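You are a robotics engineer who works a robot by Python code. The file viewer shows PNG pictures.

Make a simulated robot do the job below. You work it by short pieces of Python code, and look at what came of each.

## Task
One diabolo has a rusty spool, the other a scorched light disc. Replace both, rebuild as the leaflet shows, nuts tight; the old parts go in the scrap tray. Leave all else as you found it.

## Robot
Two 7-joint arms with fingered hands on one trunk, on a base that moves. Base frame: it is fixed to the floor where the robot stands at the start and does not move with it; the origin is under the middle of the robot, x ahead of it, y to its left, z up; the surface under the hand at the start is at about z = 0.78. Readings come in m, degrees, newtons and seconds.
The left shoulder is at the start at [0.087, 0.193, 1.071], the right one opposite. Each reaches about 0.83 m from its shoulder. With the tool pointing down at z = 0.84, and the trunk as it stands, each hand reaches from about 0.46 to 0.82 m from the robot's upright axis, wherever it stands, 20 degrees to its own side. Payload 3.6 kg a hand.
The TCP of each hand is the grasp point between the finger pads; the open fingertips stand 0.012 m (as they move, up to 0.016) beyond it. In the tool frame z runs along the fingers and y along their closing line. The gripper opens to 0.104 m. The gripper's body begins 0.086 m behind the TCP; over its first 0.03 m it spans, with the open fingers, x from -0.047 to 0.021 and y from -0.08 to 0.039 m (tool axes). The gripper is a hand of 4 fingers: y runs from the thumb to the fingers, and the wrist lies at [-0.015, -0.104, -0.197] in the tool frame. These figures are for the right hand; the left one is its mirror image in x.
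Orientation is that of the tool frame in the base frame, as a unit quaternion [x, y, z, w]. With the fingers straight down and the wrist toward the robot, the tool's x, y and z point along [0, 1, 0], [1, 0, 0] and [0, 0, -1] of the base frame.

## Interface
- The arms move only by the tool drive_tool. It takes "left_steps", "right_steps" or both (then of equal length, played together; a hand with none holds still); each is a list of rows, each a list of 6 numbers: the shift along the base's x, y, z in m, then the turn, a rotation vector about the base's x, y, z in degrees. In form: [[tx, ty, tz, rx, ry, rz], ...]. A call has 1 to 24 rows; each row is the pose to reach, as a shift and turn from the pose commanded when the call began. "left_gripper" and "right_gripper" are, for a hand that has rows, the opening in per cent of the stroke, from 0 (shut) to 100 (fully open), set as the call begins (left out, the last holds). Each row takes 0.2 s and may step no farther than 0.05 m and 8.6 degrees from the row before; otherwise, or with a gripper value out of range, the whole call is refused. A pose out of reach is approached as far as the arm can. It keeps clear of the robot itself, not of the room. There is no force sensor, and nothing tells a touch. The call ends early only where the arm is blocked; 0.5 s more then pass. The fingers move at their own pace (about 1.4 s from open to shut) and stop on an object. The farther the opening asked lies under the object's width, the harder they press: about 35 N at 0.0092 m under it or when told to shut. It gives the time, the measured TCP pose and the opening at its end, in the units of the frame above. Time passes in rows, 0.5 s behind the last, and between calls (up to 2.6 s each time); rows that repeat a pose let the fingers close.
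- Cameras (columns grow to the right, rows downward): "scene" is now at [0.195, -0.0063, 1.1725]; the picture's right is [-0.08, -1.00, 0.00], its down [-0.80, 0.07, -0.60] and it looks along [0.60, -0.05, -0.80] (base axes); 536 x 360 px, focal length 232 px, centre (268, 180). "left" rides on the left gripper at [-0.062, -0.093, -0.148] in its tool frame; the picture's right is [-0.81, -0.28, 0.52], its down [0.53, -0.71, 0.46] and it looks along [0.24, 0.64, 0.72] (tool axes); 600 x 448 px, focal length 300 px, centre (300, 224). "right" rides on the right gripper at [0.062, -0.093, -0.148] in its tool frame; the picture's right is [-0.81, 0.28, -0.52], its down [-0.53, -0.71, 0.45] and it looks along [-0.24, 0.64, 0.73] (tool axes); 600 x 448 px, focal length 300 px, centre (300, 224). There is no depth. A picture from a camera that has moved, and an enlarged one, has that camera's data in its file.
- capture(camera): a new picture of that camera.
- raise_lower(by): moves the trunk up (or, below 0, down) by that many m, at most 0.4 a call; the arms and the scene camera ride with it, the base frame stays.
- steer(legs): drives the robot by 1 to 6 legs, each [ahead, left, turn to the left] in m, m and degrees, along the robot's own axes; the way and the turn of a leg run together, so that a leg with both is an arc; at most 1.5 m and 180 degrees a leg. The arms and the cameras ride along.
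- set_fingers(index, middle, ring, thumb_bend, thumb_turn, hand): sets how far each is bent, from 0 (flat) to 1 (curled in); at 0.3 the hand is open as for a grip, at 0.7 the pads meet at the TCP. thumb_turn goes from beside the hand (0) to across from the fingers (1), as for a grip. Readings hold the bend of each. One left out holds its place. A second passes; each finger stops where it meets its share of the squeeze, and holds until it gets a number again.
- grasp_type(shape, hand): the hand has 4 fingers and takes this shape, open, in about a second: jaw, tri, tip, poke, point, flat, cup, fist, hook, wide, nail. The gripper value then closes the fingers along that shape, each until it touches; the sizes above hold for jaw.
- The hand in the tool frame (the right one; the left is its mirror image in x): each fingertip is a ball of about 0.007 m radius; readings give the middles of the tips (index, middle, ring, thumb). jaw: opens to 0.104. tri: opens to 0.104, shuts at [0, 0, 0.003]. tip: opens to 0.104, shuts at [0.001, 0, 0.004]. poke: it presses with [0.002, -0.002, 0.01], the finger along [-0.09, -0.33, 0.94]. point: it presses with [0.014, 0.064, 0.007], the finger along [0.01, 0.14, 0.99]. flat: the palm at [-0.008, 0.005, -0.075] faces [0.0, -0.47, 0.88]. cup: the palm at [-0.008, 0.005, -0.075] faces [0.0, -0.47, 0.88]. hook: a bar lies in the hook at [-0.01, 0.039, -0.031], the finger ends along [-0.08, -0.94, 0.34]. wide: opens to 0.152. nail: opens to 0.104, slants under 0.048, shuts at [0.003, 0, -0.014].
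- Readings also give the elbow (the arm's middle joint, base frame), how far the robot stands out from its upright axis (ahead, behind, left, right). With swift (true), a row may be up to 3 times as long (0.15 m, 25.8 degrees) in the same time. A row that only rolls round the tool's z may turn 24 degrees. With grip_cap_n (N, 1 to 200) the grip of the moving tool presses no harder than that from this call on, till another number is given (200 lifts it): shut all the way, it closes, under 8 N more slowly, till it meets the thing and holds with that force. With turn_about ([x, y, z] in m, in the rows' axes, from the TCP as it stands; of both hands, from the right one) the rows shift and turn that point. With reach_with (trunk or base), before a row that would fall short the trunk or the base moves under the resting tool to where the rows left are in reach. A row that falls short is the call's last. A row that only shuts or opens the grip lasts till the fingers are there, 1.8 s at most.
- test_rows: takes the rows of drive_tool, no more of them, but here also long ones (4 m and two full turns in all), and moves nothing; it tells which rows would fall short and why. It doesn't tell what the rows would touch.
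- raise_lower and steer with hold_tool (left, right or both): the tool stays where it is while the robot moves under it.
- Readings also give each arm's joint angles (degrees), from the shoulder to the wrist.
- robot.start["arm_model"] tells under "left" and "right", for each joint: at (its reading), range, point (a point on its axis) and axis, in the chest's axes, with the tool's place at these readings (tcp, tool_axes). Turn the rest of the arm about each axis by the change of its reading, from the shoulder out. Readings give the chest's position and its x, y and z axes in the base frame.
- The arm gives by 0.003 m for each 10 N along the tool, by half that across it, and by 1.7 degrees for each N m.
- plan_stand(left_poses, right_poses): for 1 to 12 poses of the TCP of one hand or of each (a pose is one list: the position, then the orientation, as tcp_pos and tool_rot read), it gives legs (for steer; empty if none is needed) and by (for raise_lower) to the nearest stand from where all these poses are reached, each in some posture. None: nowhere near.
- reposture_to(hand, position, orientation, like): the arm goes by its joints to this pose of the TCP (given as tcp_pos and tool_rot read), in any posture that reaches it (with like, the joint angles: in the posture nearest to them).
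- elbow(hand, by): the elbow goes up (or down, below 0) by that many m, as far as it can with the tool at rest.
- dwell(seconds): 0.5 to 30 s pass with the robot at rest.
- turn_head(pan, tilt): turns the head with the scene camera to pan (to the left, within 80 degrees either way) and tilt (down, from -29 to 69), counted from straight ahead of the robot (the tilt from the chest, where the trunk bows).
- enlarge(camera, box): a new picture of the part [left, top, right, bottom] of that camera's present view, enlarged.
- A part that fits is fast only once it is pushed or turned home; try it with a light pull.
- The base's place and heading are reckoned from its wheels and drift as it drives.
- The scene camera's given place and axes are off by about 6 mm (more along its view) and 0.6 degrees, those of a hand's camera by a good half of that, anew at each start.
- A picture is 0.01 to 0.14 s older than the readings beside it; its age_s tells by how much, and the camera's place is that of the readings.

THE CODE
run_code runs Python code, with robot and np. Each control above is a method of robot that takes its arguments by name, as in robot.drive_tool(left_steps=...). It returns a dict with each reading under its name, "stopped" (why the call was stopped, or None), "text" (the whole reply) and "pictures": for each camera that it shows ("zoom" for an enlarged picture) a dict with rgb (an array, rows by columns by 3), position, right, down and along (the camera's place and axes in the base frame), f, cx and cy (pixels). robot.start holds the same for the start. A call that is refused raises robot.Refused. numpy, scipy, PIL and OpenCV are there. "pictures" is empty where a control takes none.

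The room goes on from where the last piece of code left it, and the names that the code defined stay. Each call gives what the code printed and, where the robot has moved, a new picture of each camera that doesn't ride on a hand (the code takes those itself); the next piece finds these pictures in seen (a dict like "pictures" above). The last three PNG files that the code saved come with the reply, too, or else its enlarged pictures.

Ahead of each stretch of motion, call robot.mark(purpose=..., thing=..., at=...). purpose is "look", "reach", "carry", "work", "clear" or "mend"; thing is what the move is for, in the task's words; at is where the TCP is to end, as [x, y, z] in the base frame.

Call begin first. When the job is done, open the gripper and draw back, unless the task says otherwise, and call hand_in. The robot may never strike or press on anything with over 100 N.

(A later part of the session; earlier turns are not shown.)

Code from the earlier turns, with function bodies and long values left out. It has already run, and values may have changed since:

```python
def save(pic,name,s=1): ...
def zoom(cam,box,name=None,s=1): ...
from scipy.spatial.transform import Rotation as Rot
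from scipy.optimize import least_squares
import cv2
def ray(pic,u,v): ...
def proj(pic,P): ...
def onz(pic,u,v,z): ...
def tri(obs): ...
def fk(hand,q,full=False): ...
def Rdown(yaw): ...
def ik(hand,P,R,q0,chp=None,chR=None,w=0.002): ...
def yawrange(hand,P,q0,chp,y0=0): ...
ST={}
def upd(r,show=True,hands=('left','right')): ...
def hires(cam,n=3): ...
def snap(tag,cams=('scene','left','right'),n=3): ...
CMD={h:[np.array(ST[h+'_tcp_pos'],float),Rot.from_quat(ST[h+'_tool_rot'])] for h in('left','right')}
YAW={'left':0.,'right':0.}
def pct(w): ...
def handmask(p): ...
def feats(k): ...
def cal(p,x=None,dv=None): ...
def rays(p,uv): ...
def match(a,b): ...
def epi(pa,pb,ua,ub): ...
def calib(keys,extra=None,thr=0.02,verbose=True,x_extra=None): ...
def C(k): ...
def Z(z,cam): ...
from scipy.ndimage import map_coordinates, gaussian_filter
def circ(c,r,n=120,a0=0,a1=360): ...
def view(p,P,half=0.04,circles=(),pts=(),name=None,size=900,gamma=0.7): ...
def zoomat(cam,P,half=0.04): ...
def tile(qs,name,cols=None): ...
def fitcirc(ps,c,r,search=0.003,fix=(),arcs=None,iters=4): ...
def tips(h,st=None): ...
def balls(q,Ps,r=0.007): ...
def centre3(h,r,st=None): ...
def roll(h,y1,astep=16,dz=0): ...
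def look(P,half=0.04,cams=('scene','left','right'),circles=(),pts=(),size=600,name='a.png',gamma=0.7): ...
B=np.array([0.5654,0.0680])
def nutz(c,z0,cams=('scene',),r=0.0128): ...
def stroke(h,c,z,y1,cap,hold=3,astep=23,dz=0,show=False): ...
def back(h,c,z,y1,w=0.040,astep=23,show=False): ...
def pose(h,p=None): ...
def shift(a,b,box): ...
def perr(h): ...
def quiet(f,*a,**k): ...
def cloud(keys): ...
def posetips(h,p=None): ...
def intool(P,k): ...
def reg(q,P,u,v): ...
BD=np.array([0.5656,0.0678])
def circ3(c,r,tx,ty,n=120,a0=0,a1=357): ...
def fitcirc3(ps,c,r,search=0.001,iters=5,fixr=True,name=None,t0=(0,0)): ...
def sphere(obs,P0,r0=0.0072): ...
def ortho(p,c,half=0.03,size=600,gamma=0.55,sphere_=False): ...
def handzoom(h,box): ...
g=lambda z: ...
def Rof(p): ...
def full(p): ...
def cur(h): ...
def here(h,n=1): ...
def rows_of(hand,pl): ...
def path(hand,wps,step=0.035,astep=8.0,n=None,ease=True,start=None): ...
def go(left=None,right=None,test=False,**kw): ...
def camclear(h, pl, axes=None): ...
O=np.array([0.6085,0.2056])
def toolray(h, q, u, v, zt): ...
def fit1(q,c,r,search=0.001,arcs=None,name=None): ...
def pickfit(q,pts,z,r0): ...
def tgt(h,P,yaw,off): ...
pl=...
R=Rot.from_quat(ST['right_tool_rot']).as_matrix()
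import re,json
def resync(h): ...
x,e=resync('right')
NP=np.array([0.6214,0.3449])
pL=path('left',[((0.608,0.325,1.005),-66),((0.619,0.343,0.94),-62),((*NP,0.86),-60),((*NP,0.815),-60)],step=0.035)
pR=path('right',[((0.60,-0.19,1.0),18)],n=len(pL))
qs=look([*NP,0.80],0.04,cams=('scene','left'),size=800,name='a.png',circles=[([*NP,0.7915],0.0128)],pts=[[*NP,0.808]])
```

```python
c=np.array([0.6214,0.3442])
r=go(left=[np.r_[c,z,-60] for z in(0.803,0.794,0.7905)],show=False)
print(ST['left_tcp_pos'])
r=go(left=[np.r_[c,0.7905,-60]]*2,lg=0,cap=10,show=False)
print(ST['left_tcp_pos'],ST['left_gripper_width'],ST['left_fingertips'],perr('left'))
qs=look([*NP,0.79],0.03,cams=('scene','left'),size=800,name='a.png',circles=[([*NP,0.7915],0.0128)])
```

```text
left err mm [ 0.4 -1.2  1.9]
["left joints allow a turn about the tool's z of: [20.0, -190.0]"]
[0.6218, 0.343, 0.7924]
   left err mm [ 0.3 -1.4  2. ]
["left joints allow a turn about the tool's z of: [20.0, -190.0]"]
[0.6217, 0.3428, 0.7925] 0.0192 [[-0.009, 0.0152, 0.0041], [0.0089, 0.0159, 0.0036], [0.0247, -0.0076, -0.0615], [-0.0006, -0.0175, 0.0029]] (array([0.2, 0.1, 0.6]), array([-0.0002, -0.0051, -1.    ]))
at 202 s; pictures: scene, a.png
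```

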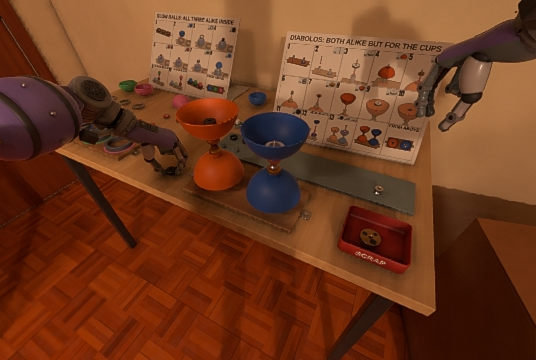

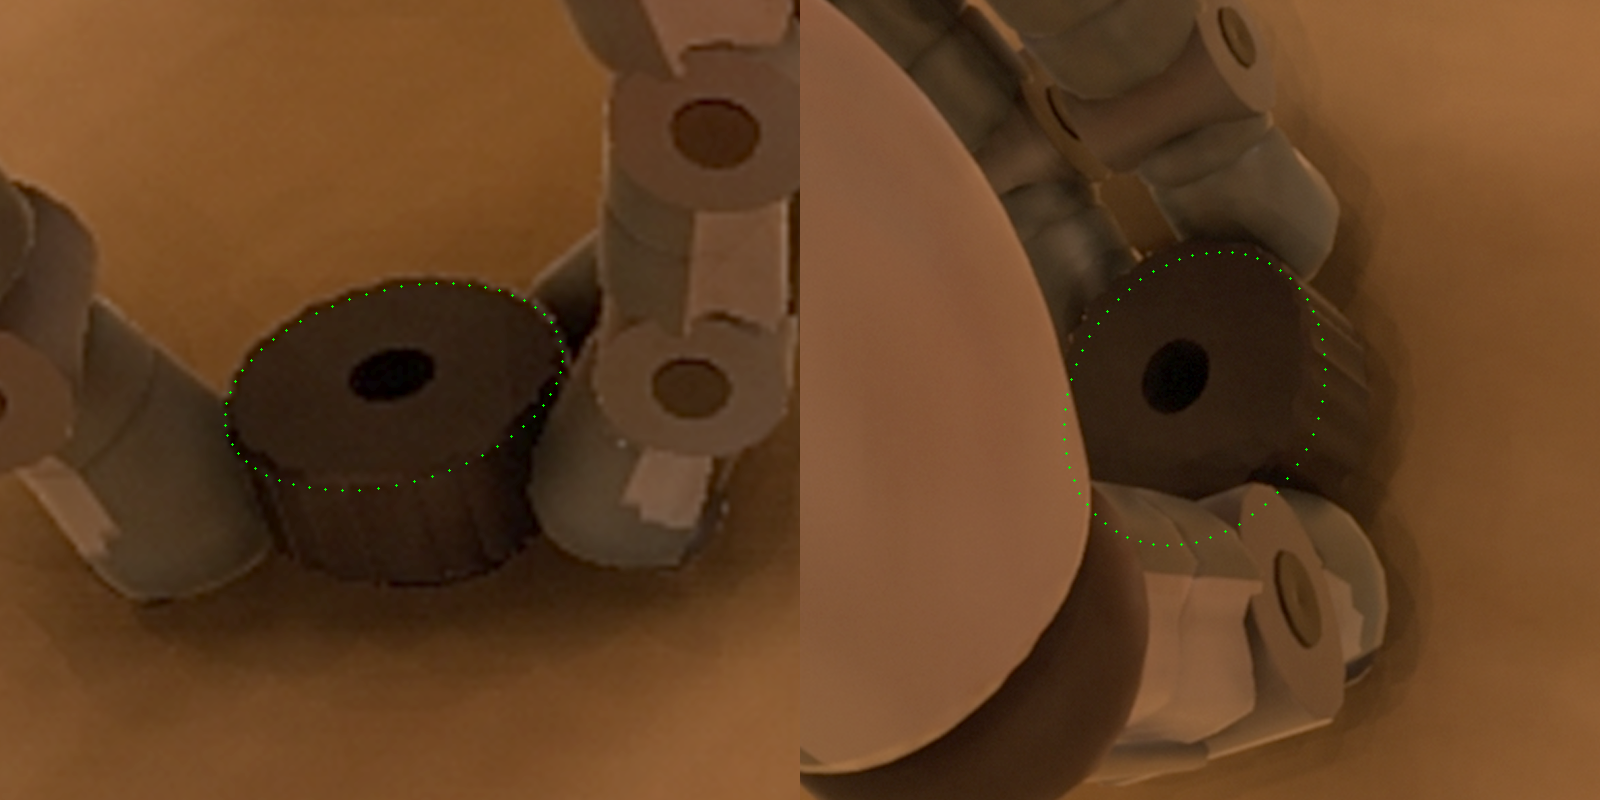

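```python
LN=toolray('left',qs[1],1176-800,376,-0.0005);print(LN)
T=tgt('left',[*B,0.966],90,LN);print(T)
pl=path('left',[((*NP,0.83),-55),((0.619,0.34,0.95),-28),((0.61,0.30,1.005),-8),((0.585,0.14,1.01),55),((0.569,0.08,1.003),78),((T[0],T[1],0.985),87),(T,90)],step=0.035,astep=8.2)
print(len(pl),camclear('left',pl))
t=go(left=pl,test=True)
if 'every row' in t['text']:
    robot.mark(purpose='carry',thing='nut of the blue diabolo',at=[float(x) for x in T])
    r=go(left=pl,show=False)
    print(ST['left_tcp_pos'],ST['left_gripper_width'],ST['left_fingertips'],perr('left'),ST['left_joint angles'])
    qs=look([*B,0.953],0.03,size=900,name='a.png',cams=('scene','left'),pts=[[*B,z] for z in(0.933,0.943,0.966)],circles=[([*B,0.9305],0.019)])
```

```text
[ 0.0009  0.0016 -0.0005]
[0.5663 0.0664 0.9655]
21 0.085
every row is in reach
left fingertips at the last pose, as now bent (base frame): [[0.575, 0.08, 0.962], [0.557, 0.081, 0.962], [0.541, 0.058, 1.028], [0.566, 0.048, 0.963]]
   left err mm [ 0.1 -2.5  0.9]
["left joints allow a turn about the tool's z of: [240.0, -40.0]"]
[0.5664, 0.0639, 0.9664] 0.018 [[-0.009, 0.0152, 0.0041], [0.0081, 0.0152, 0.0028], [0.0249, -0.0031, -0.0659], [-0.0002, -0.0179, 0.0029]] (array([ 2.3, -1.4,  0.7]), array([ 0.0033,  0.0011, -1.    ])) [148.1, 4.5, -110.8, 68.7, 98.5, -113.7, 144.9]
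at 207 s; pictures: scene, a.png
```

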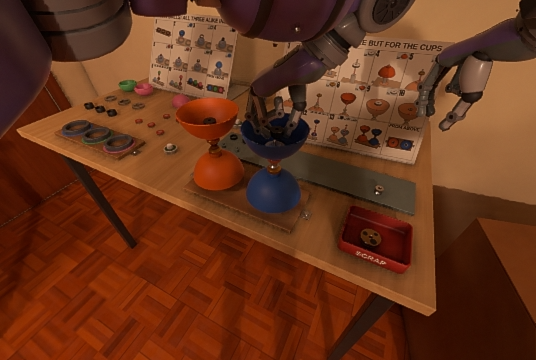

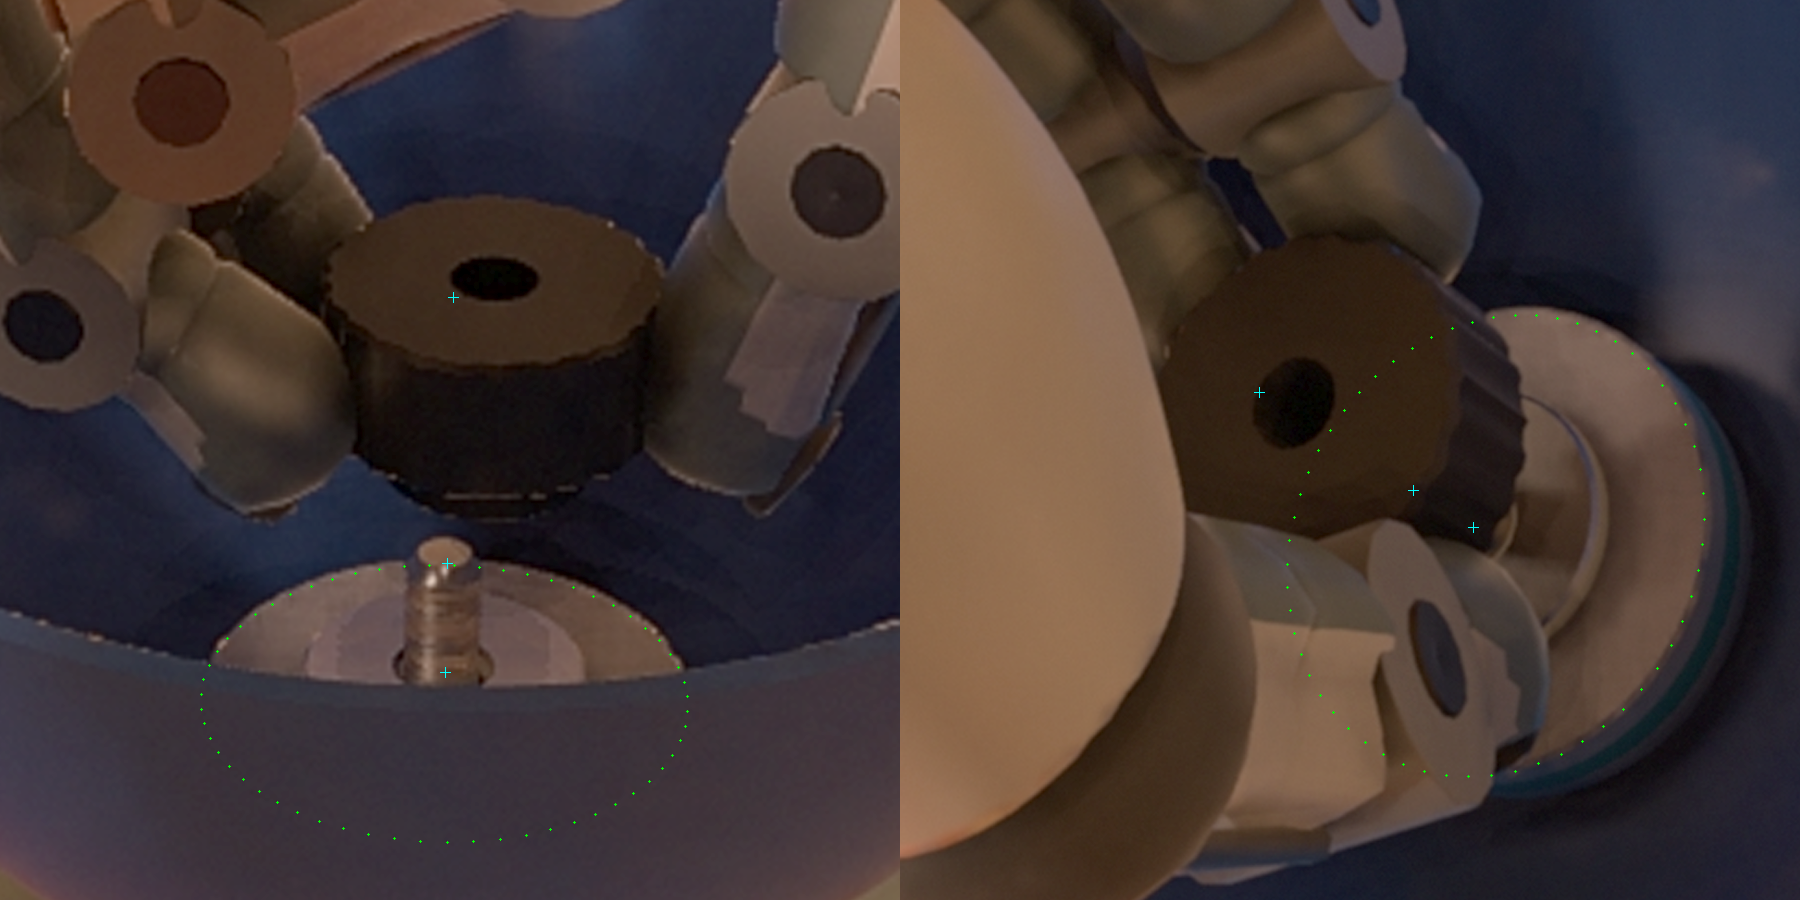

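```python
xd,e=fitcirc([qs[1]],[*B,0.9305],0.019,search=0.001,fix=(2,3),arcs=[(-10,70)]);print(xd,e)
pts=[(1490-900,315),(1530-900,307),(1580-900,317),(1630-900,346),(1674-900,400),(1700-900,470),(1706-900,540),(1692-900,620),(1655-900,690),(1600-900,745)]
P=np.array([onz(qs[1],u,v,0.9305) for u,v in pts])
s=least_squares(lambda x:(np.linalg.norm(P[:,:2]-x,axis=1)-0.019)*1e3,B,x_scale=.001);print(s.x,s.fun.round(2))
ql=dict(qs[1]);ql['position']=qs[1]['position']+np.r_[B-s.x,0]
q0=reg(qs[0],[*B,0.9435],445,553)
Pn,e=tri([(q0,494,278),(ql,1294-900,403)]);print(Pn,e)
print(fitcirc3([q0,ql],Pn,0.0126,search=0.0008,name='b.png'))
```

```text
[0.5662 0.0685 0.9305 0.019 ] 0.033313159019779354
[0.5659 0.0678] [ 0.32  0.67  0.4   0.02 -0.4  -0.53 -0.31  0.2   0.53  0.74]
[0.5674 0.0653 0.9665] [0.0003, 0.0003]
(array([0.5676, 0.0654, 0.9662]), array([1.5, 1.2]), np.float64(0.0126), 0.09)
at 207 s; pictures: b.png
```

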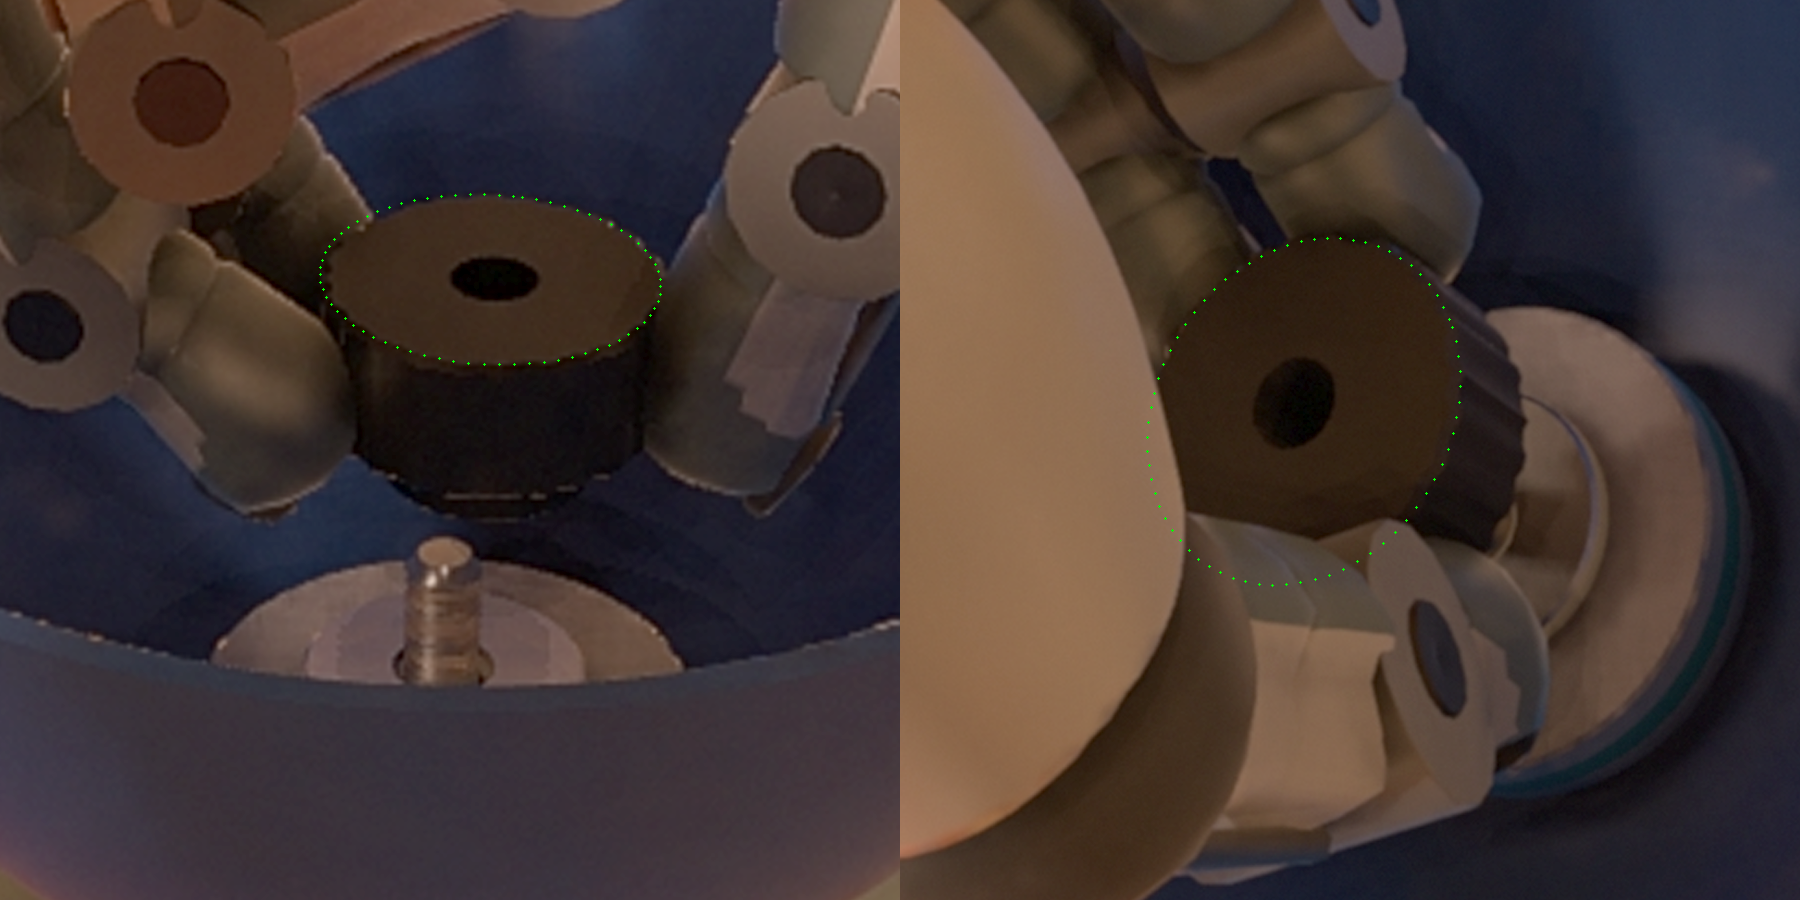

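```python
c=cur('left');T2=c[:3]+[-0.0017,0.002,-0.005]
robot.mark(purpose='carry',thing='nut of the blue diabolo',at=[float(x) for x in T2])
r=go(left=[np.r_[c[:3]+[-0.0012,0.0014,-0.002],90],np.r_[T2,90]],show=False)
print(ST['left_tcp_pos'])
qs=look([*B,0.953],0.03,size=900,name='a.png',cams=('scene','left'),pts=[[*B,z] for z in(0.933,0.9435,0.961)],circles=[([*B,0.9305],0.019)])
```

```text
["left joints allow a turn about the tool's z of: [240.0, -40.0]"]
[0.5649, 0.0665, 0.9609]
at 207 s; pictures: scene, a.png
```

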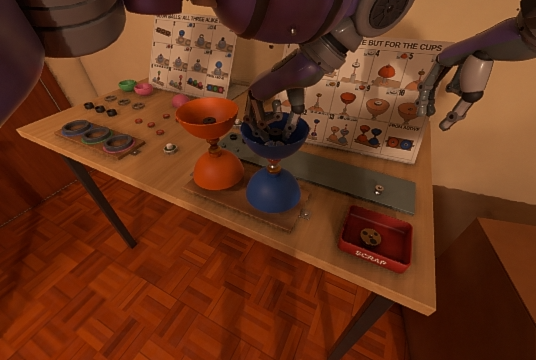

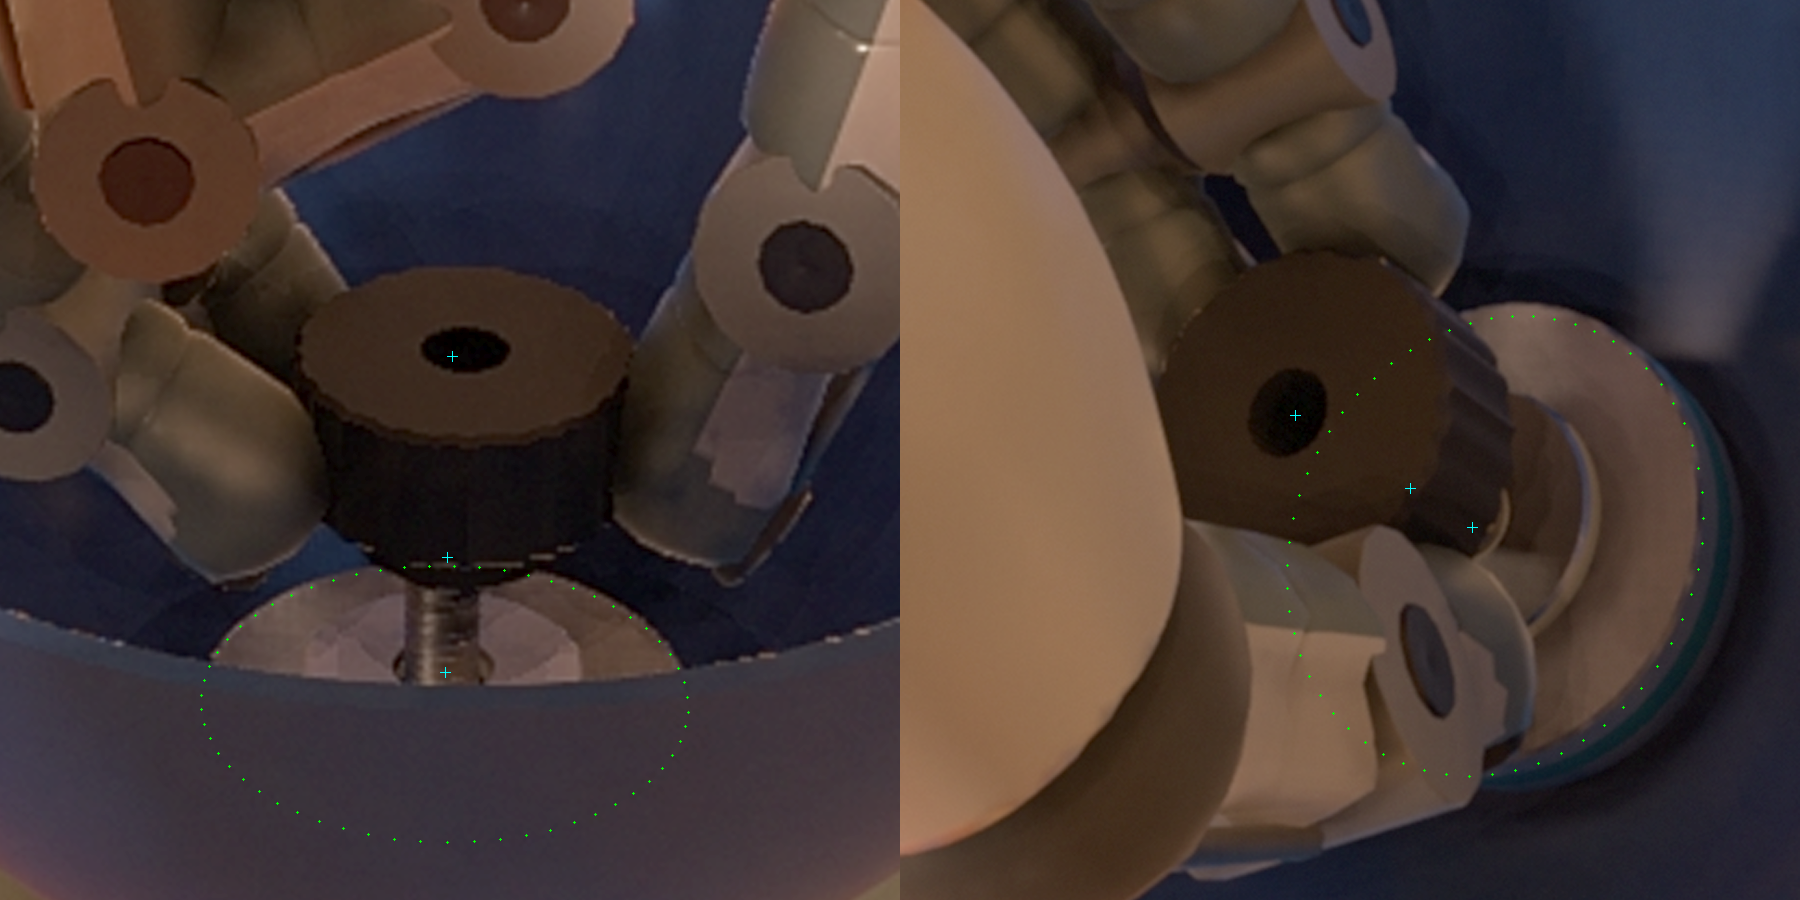

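```python
c=cur('left');T2=c[:3]+[0.0001,0.0010,-0.003]
r=go(left=[np.r_[T2+[0,0,0.002],90],np.r_[T2,90]],show=False)
print(ST['left_tcp_pos'],CMD['left'][0])
qs=look([*B,0.953],0.03,size=900,name='a.png',cams=('scene','left'),pts=[[*B,z] for z in(0.933,0.958)],circles=[([*B,0.9305],0.019)])
```

```text
left err mm [ 1.  -1.4  1.3]
["left joints allow a turn about the tool's z of: [240.0, -40.0]"]
[0.5657, 0.068, 0.9588] [0.5647 0.0694 0.9575]
at 208 s; pictures: scene, a.png
```

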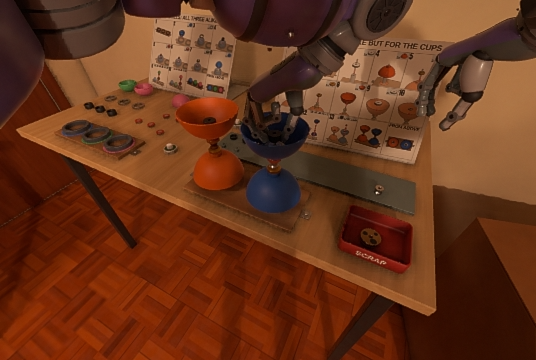

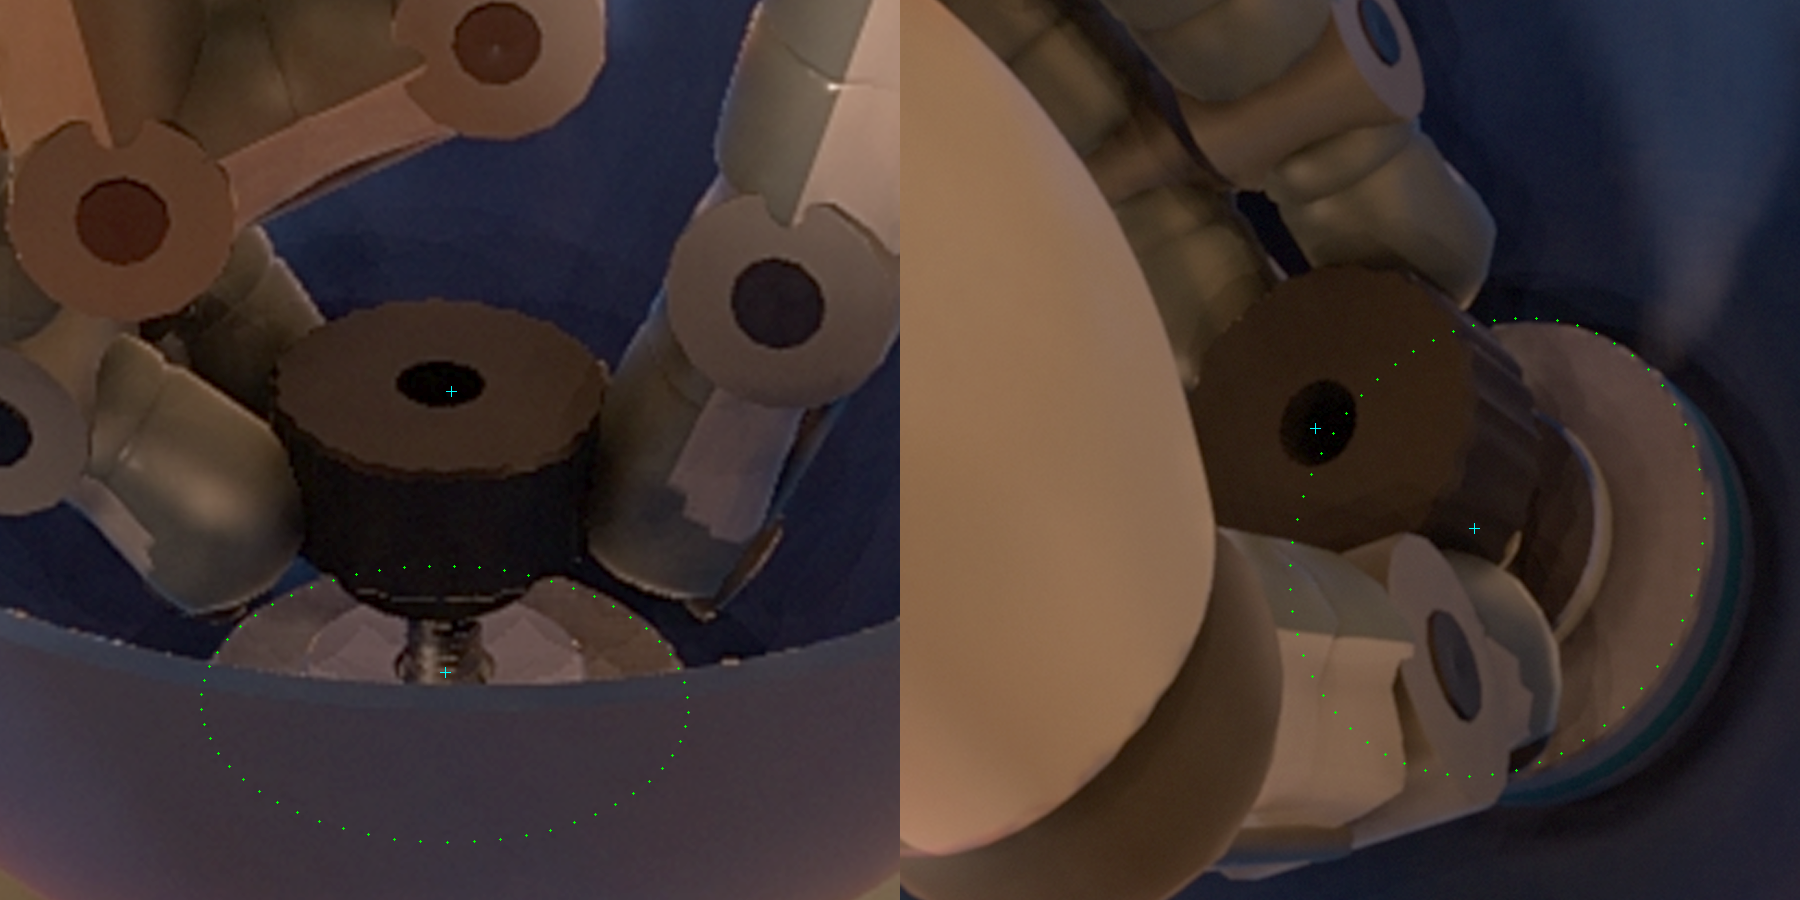

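```python
c=cur('left');cc=c[:2]+[0.0,-0.0004]
robot.mark(purpose='carry',thing='nut of the blue diabolo',at=[*map(float,cc),0.9522])
r=go(left=[np.r_[cc,z,90] for z in(0.9555,0.9535,0.9522)],show=False)
print(ST['left_tcp_pos'],CMD['left'][0],ST['left_fingertips'])
qs=look([*B,0.953],0.03,size=900,name='a.png',cams=('scene','left'),pts=[[*B,z] for z in(0.933,0.9535)],circles=[([*B,0.9305],0.019),([*B,0.9706],0.0599)])
print(nutz(B,0.9535))
```

```text
["left joints allow a turn about the tool's z of: [240.0, -40.0]"]
[0.5647, 0.0683, 0.9524] [0.5647 0.069  0.9522] [[-0.009, 0.0152, 0.0041], [0.0081, 0.0152, 0.0028], [0.0249, -0.0031, -0.0659], [-0.0002, -0.0179, 0.0029]]
(array([0.5654, 0.0689, 0.9534]), np.float64(0.14))
at 209 s; pictures: scene, a.png
```

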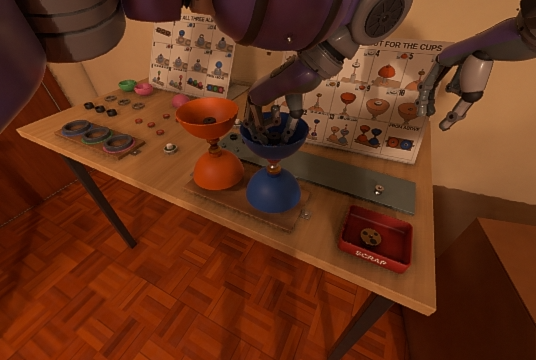

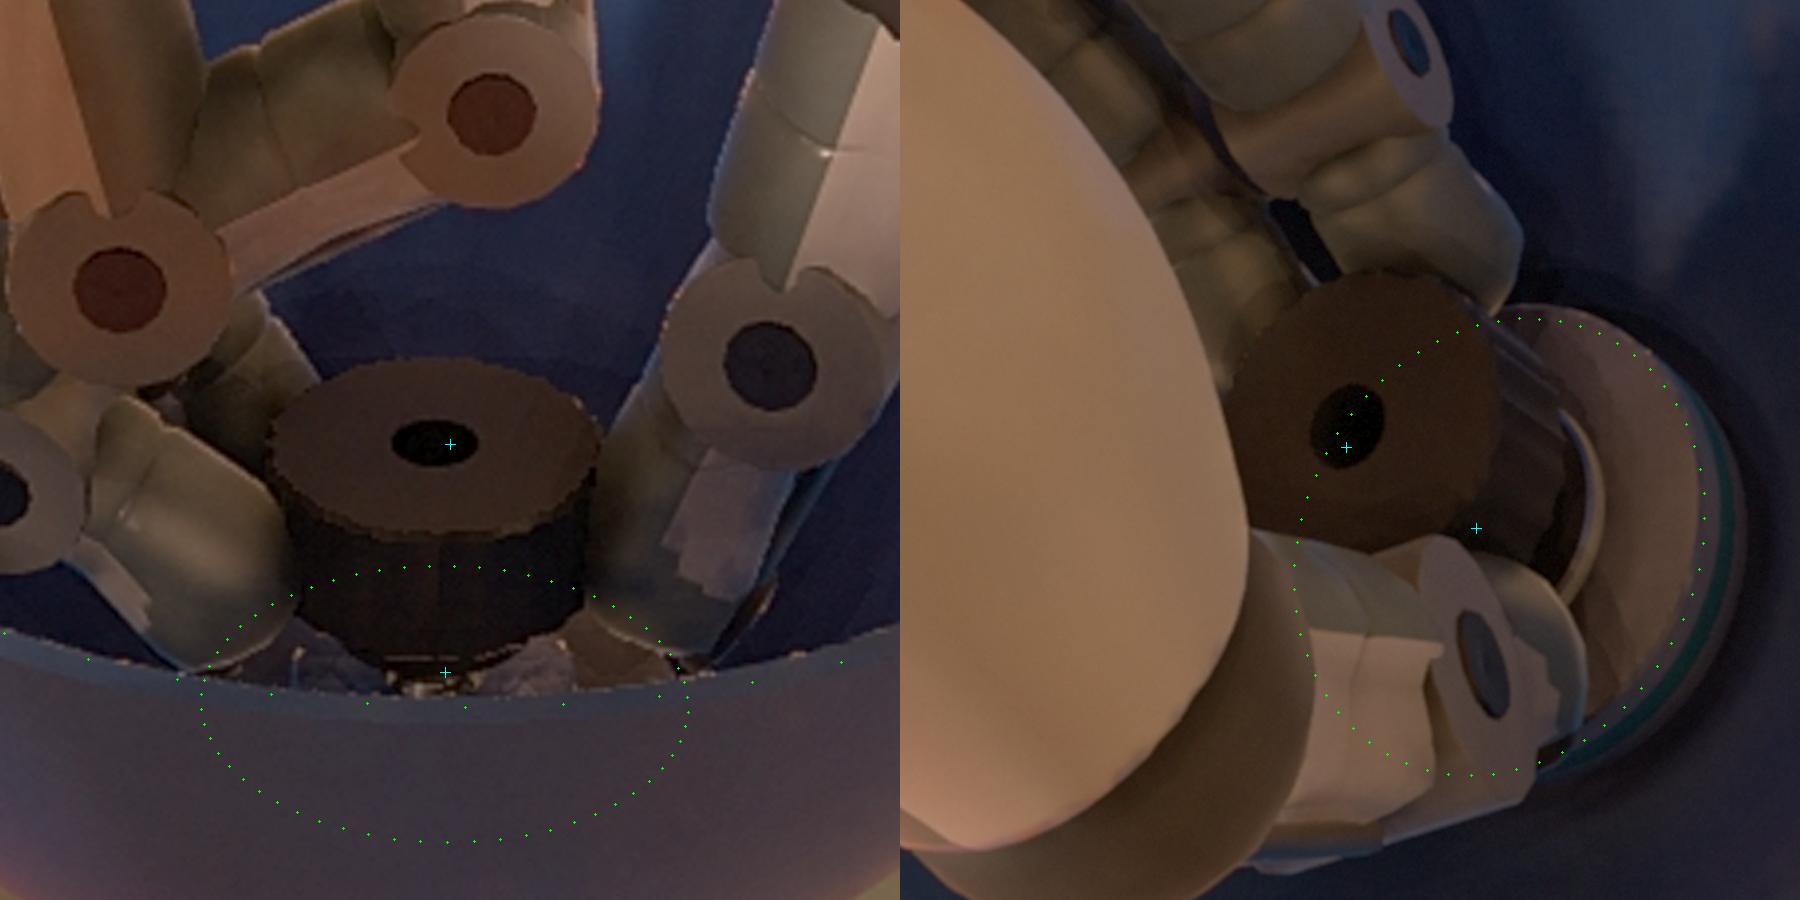

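```python
robot.mark(purpose='work',thing='nut of the blue diabolo',at=[*map(float,BD),0.951])
c=cur('left');n=11
w=np.ones(n);w[0]=w[-1]=.5;t=np.cumsum(w)/w.sum()
pl=[np.r_[c[:2]+(BD-c[:2])*min(1,s*2.5),0.9518-0.0008*s,90-220*s] for s in t]
go(left=pl,test=True)
r=go(left=pl,show=False)
print(ST['left_tcp_pos'],ST['left_gripper_width'],ST['left_fingertips'],ST['left_joint angles'])
qs=look([*B,0.955],0.065,size=900,name='a.png',cams=('scene',),pts=[[*B,0.953]],circles=[([*B,0.9706],0.0599)])
print(nutz(B,0.953))
```

```text
every row is in reach
left fingertips at the last pose, as now bent (base frame): [[0.549, 0.061, 0.948], [0.562, 0.05, 0.949], [0.587, 0.053, 1.018], [0.577, 0.08, 0.949]]
   left err mm [-0.7 -1.8  1.6]
["left joints allow a turn about the tool's z of: [20.0, -260.0]"]
[0.5649, 0.066, 0.9526] 0.0179 [[-0.009, 0.0152, 0.0041], [0.0089, 0.0149, 0.0039], [0.0249, -0.0031, -0.0659], [-0.0008, -0.0177, 0.003]] [128.4, 18.9, -81.7, 51.2, 125.4, -102.4, -89.9]
(array([0.5654, 0.0678, 0.9524]), np.float64(0.2))
at 212 s; pictures: scene, a.png
```

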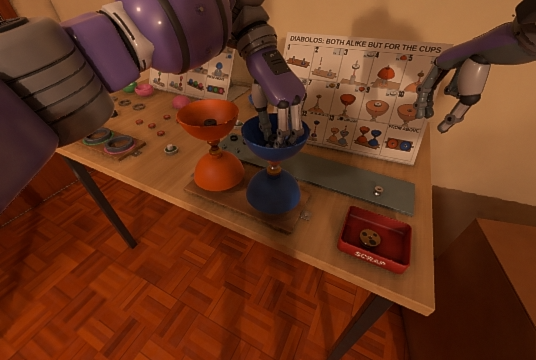

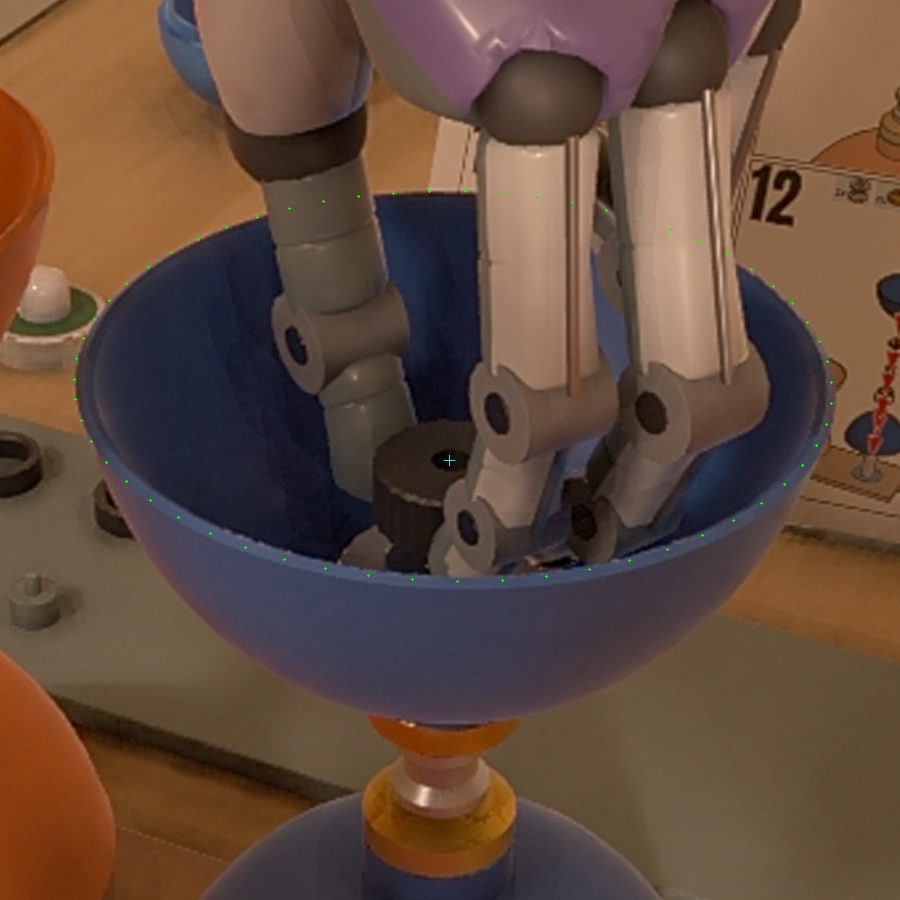

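```python
def rimfit(c,cams=('scene',)):
    ps=[cal(zoomat(k,[*c,0.9706],0.07)) for k in cams]
    x,e=fitcirc(ps,[*c,0.9706],0.0599,search=0.002,fix=(2,3))
    return x[:2].round(4),round(e,2)
quiet(back,'left',BD,0.9505,100)
print(nutz(B,0.953),rimfit(B))
qa=look([*B,0.948],0.025,size=600,name='a.png',cams=('scene','left'),pts=[[*B,0.9535]])
quiet(stroke,'left',BD,0.9502,-130,12,dz=-0.0005)
quiet(back,'left',BD,0.9497,100)
print(nutz(B,0.952),rimfit(B))
qb=look([*B,0.948],0.025,size=600,name='b.png',cams=('scene','left'),pts=[[*B,0.9535]])
tile(qa+qb,'a.png',2)
```

```text
(array([0.5654, 0.0686, 0.9531]), np.float64(0.2)) (array([0.5651, 0.0684]), np.float64(0.2))
stroke 220.2 [0.565, 0.0668, 0.9502] 0.0189 [-0.0092, 0.0159, 0.0016] [0.0085, 0.0158, 0.0031] [0.0001, -0.0167, 0.0038] [126.5, -101.4, -90.0]
(array([0.5654, 0.0688, 0.953 ]), np.float64(0.19)) (array([0.5655, 0.0683]), np.float64(0.18))
at 224 s; pictures: scene, b.png, a.png
```

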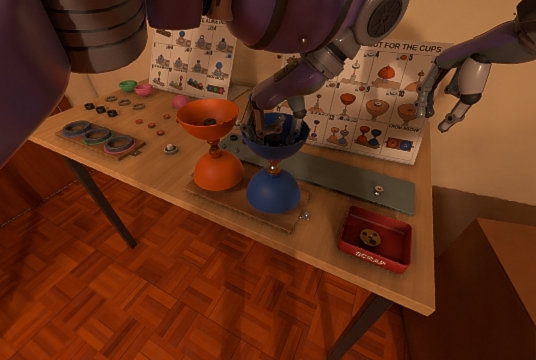

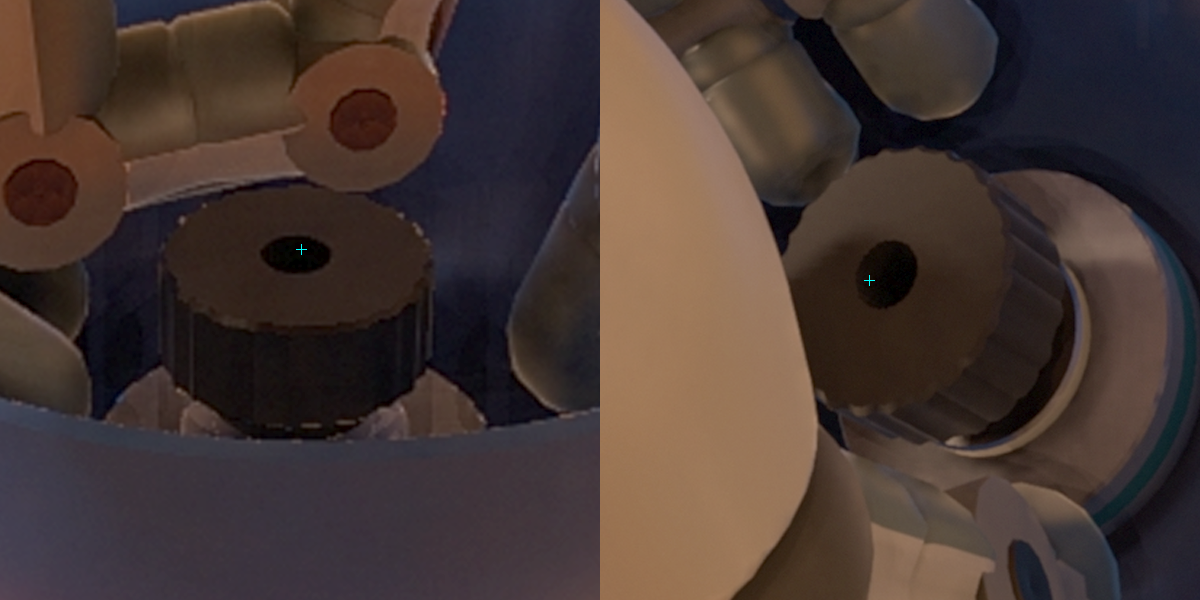

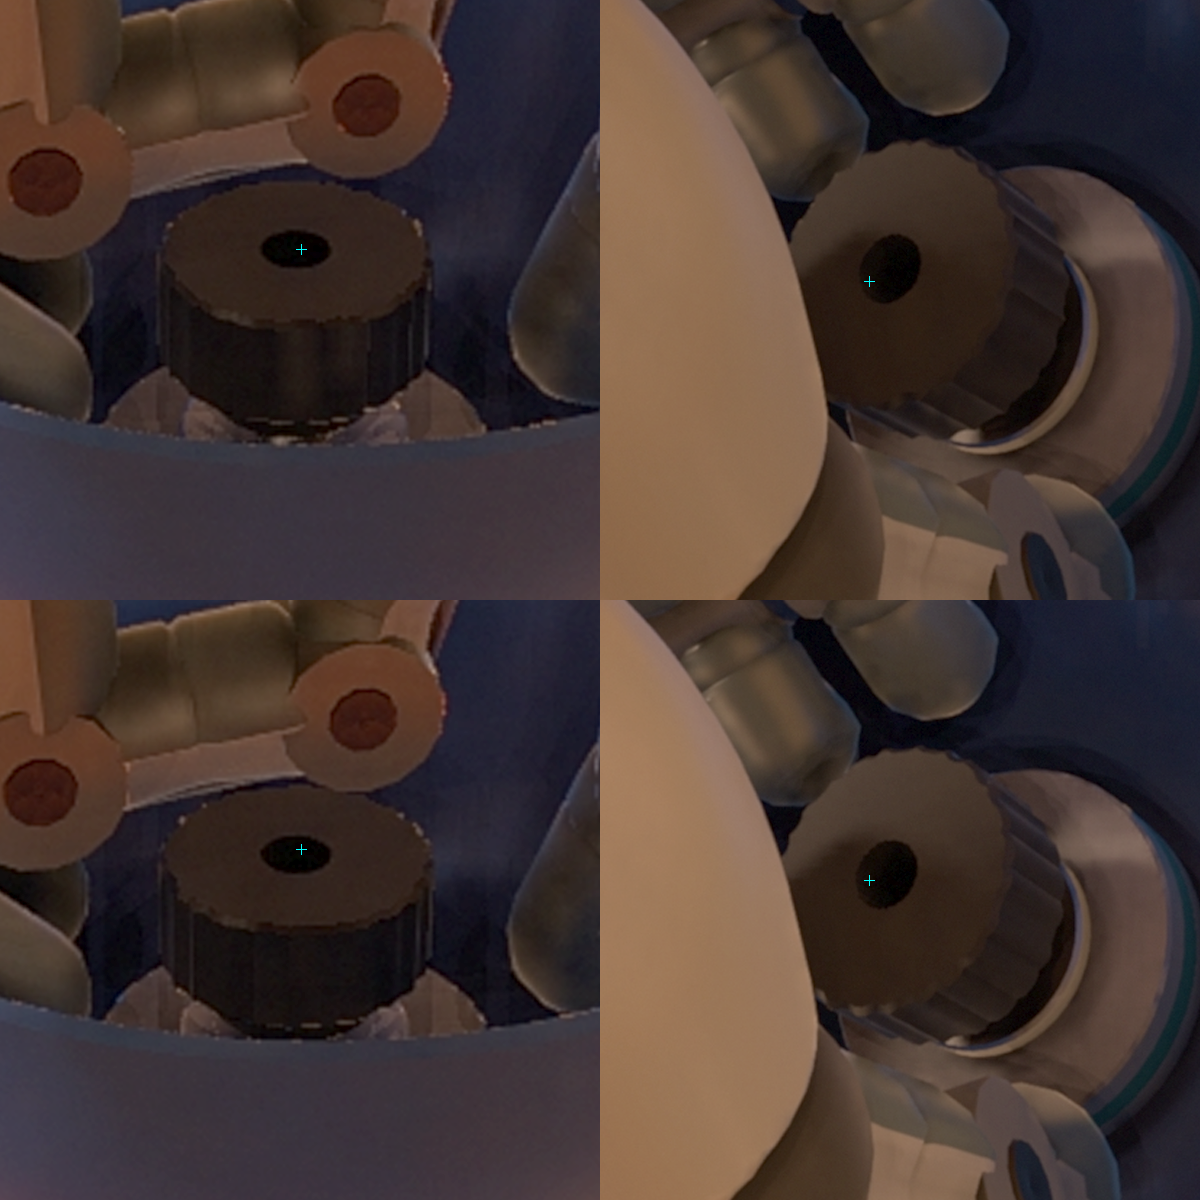

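```python
def nuth(c,z0,cam='scene'):
    p=cal(zoomat(cam,[*c,0.962],0.055))
    x,e=fitcirc([p],[*c,0.9706],0.0599,search=0.002,fix=(2,3))
    ax=np.array(c)+(x[:2]-c)*0.86
    q=view(p,[*ax,z0],0.008,size=200,gamma=1.0);g_=gaussian_filter(q['rgb'].astype(float).sum(2),2)
    m=g_<(np.percentile(g_,3)+np.median(g_))/2
    n_,lab=cv2.connectedComponents(m.astype(np.uint8));k=lab[100,100] if lab[100,100] else np.bincount(lab[70:130,70:130].ravel())[1:].argmax()+1
    vv,uu=np.nonzero(lab==k);o,d=ray(q,uu.mean()+.5,vv.mean()+.5)
    t_=((ax-o[:2])@d[:2])/(d[:2]@d[:2]);P=o+t_*d
    return 'rim',x[:2].round(4),'nut',P.round(4),len(uu)
print(nuth(B,0.9527))
z=0.9495
for i in range(3):
    quiet(stroke,'left',BD,z,-130,12,dz=-0.0005);z-=0.0006
    quiet(back,'left',BD,z,100)
    print(nuth(B,z+0.003))
qb=look([*B,0.948],0.025,size=600,name='b.png',cams=('scene','left'),pts=[[*B,0.9495]])
```

```text
('rim', array([0.5656, 0.0682]), 'nut', array([0.5655, 0.0685, 0.9528]), 2269)
stroke 228.4 [0.5651, 0.0647, 0.9511] 0.0202 [-0.0088, 0.0162, 0.0027] [0.0095, 0.0158, 0.0036] [-0.0015, -0.0164, 0.0016] [127.4, -101.6, -90.3]
('rim', array([0.5659, 0.0686]), 'nut', array([0.5658, 0.0686, 0.9521]), 2186)
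stroke 237.1 [0.5647, 0.0677, 0.9498] 0.0197 [-0.0077, 0.016, 0.0039] [0.0074, 0.0144, 0.0048] [-0.0002, -0.0184, 0.0012] [127.7, -101.0, -90.2]
('rim', array([0.5658, 0.0686]), 'nut', array([0.5657, 0.0685, 0.9515]), 2240)
stroke 245.8 [0.5671, 0.0656, 0.9491] 0.0185 [-0.0093, 0.015, 0.0039] [0.0094, 0.0143, 0.0045] [0.001, -0.0178, 0.0031] [127.2, -102.0, -90.5]
('rim', array([0.5658, 0.0698]), 'nut', array([0.5658, 0.0691, 0.9508]), 2237)
at 250 s; pictures: scene, b.png
```

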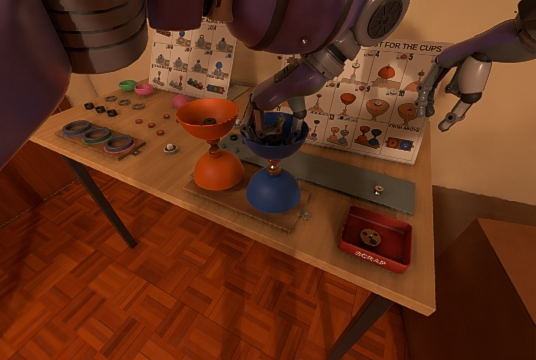

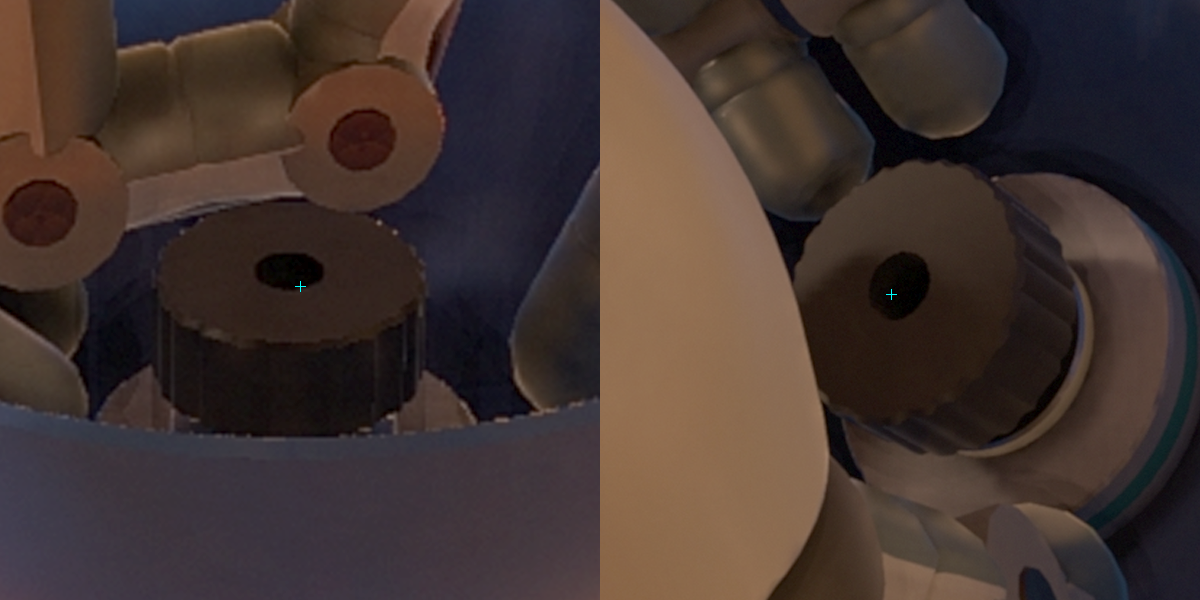

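```python
print('orange',nuth(O,0.9495))
print(z)
quiet(stroke,'left',BD,0.9478,-130,12,dz=-0.0005)
quiet(back,'left',BD,0.9472,100)
print(nuth(B,0.950))
qb=look([*B,0.948],0.025,size=600,name='b.png',cams=('scene','left'),pts=[[*B,0.9495]])
```

```text
orange ('rim', array([0.6075, 0.2064]), 'nut', array([0.6076, 0.2065, 0.9501]), 2138)
0.9476999999999999
stroke 254.2 [0.5656, 0.0651, 0.9482] 0.0178 [-0.0095, 0.0153, 0.0039] [0.0092, 0.0141, 0.0045] [-0.0006, -0.0191, 0.0028] [127.0, -101.6, -90.6]
('rim', array([0.5679, 0.069 ]), 'nut', array([0.5674, 0.0698, 0.9489]), 2324)
at 258 s; pictures: scene, b.png
```

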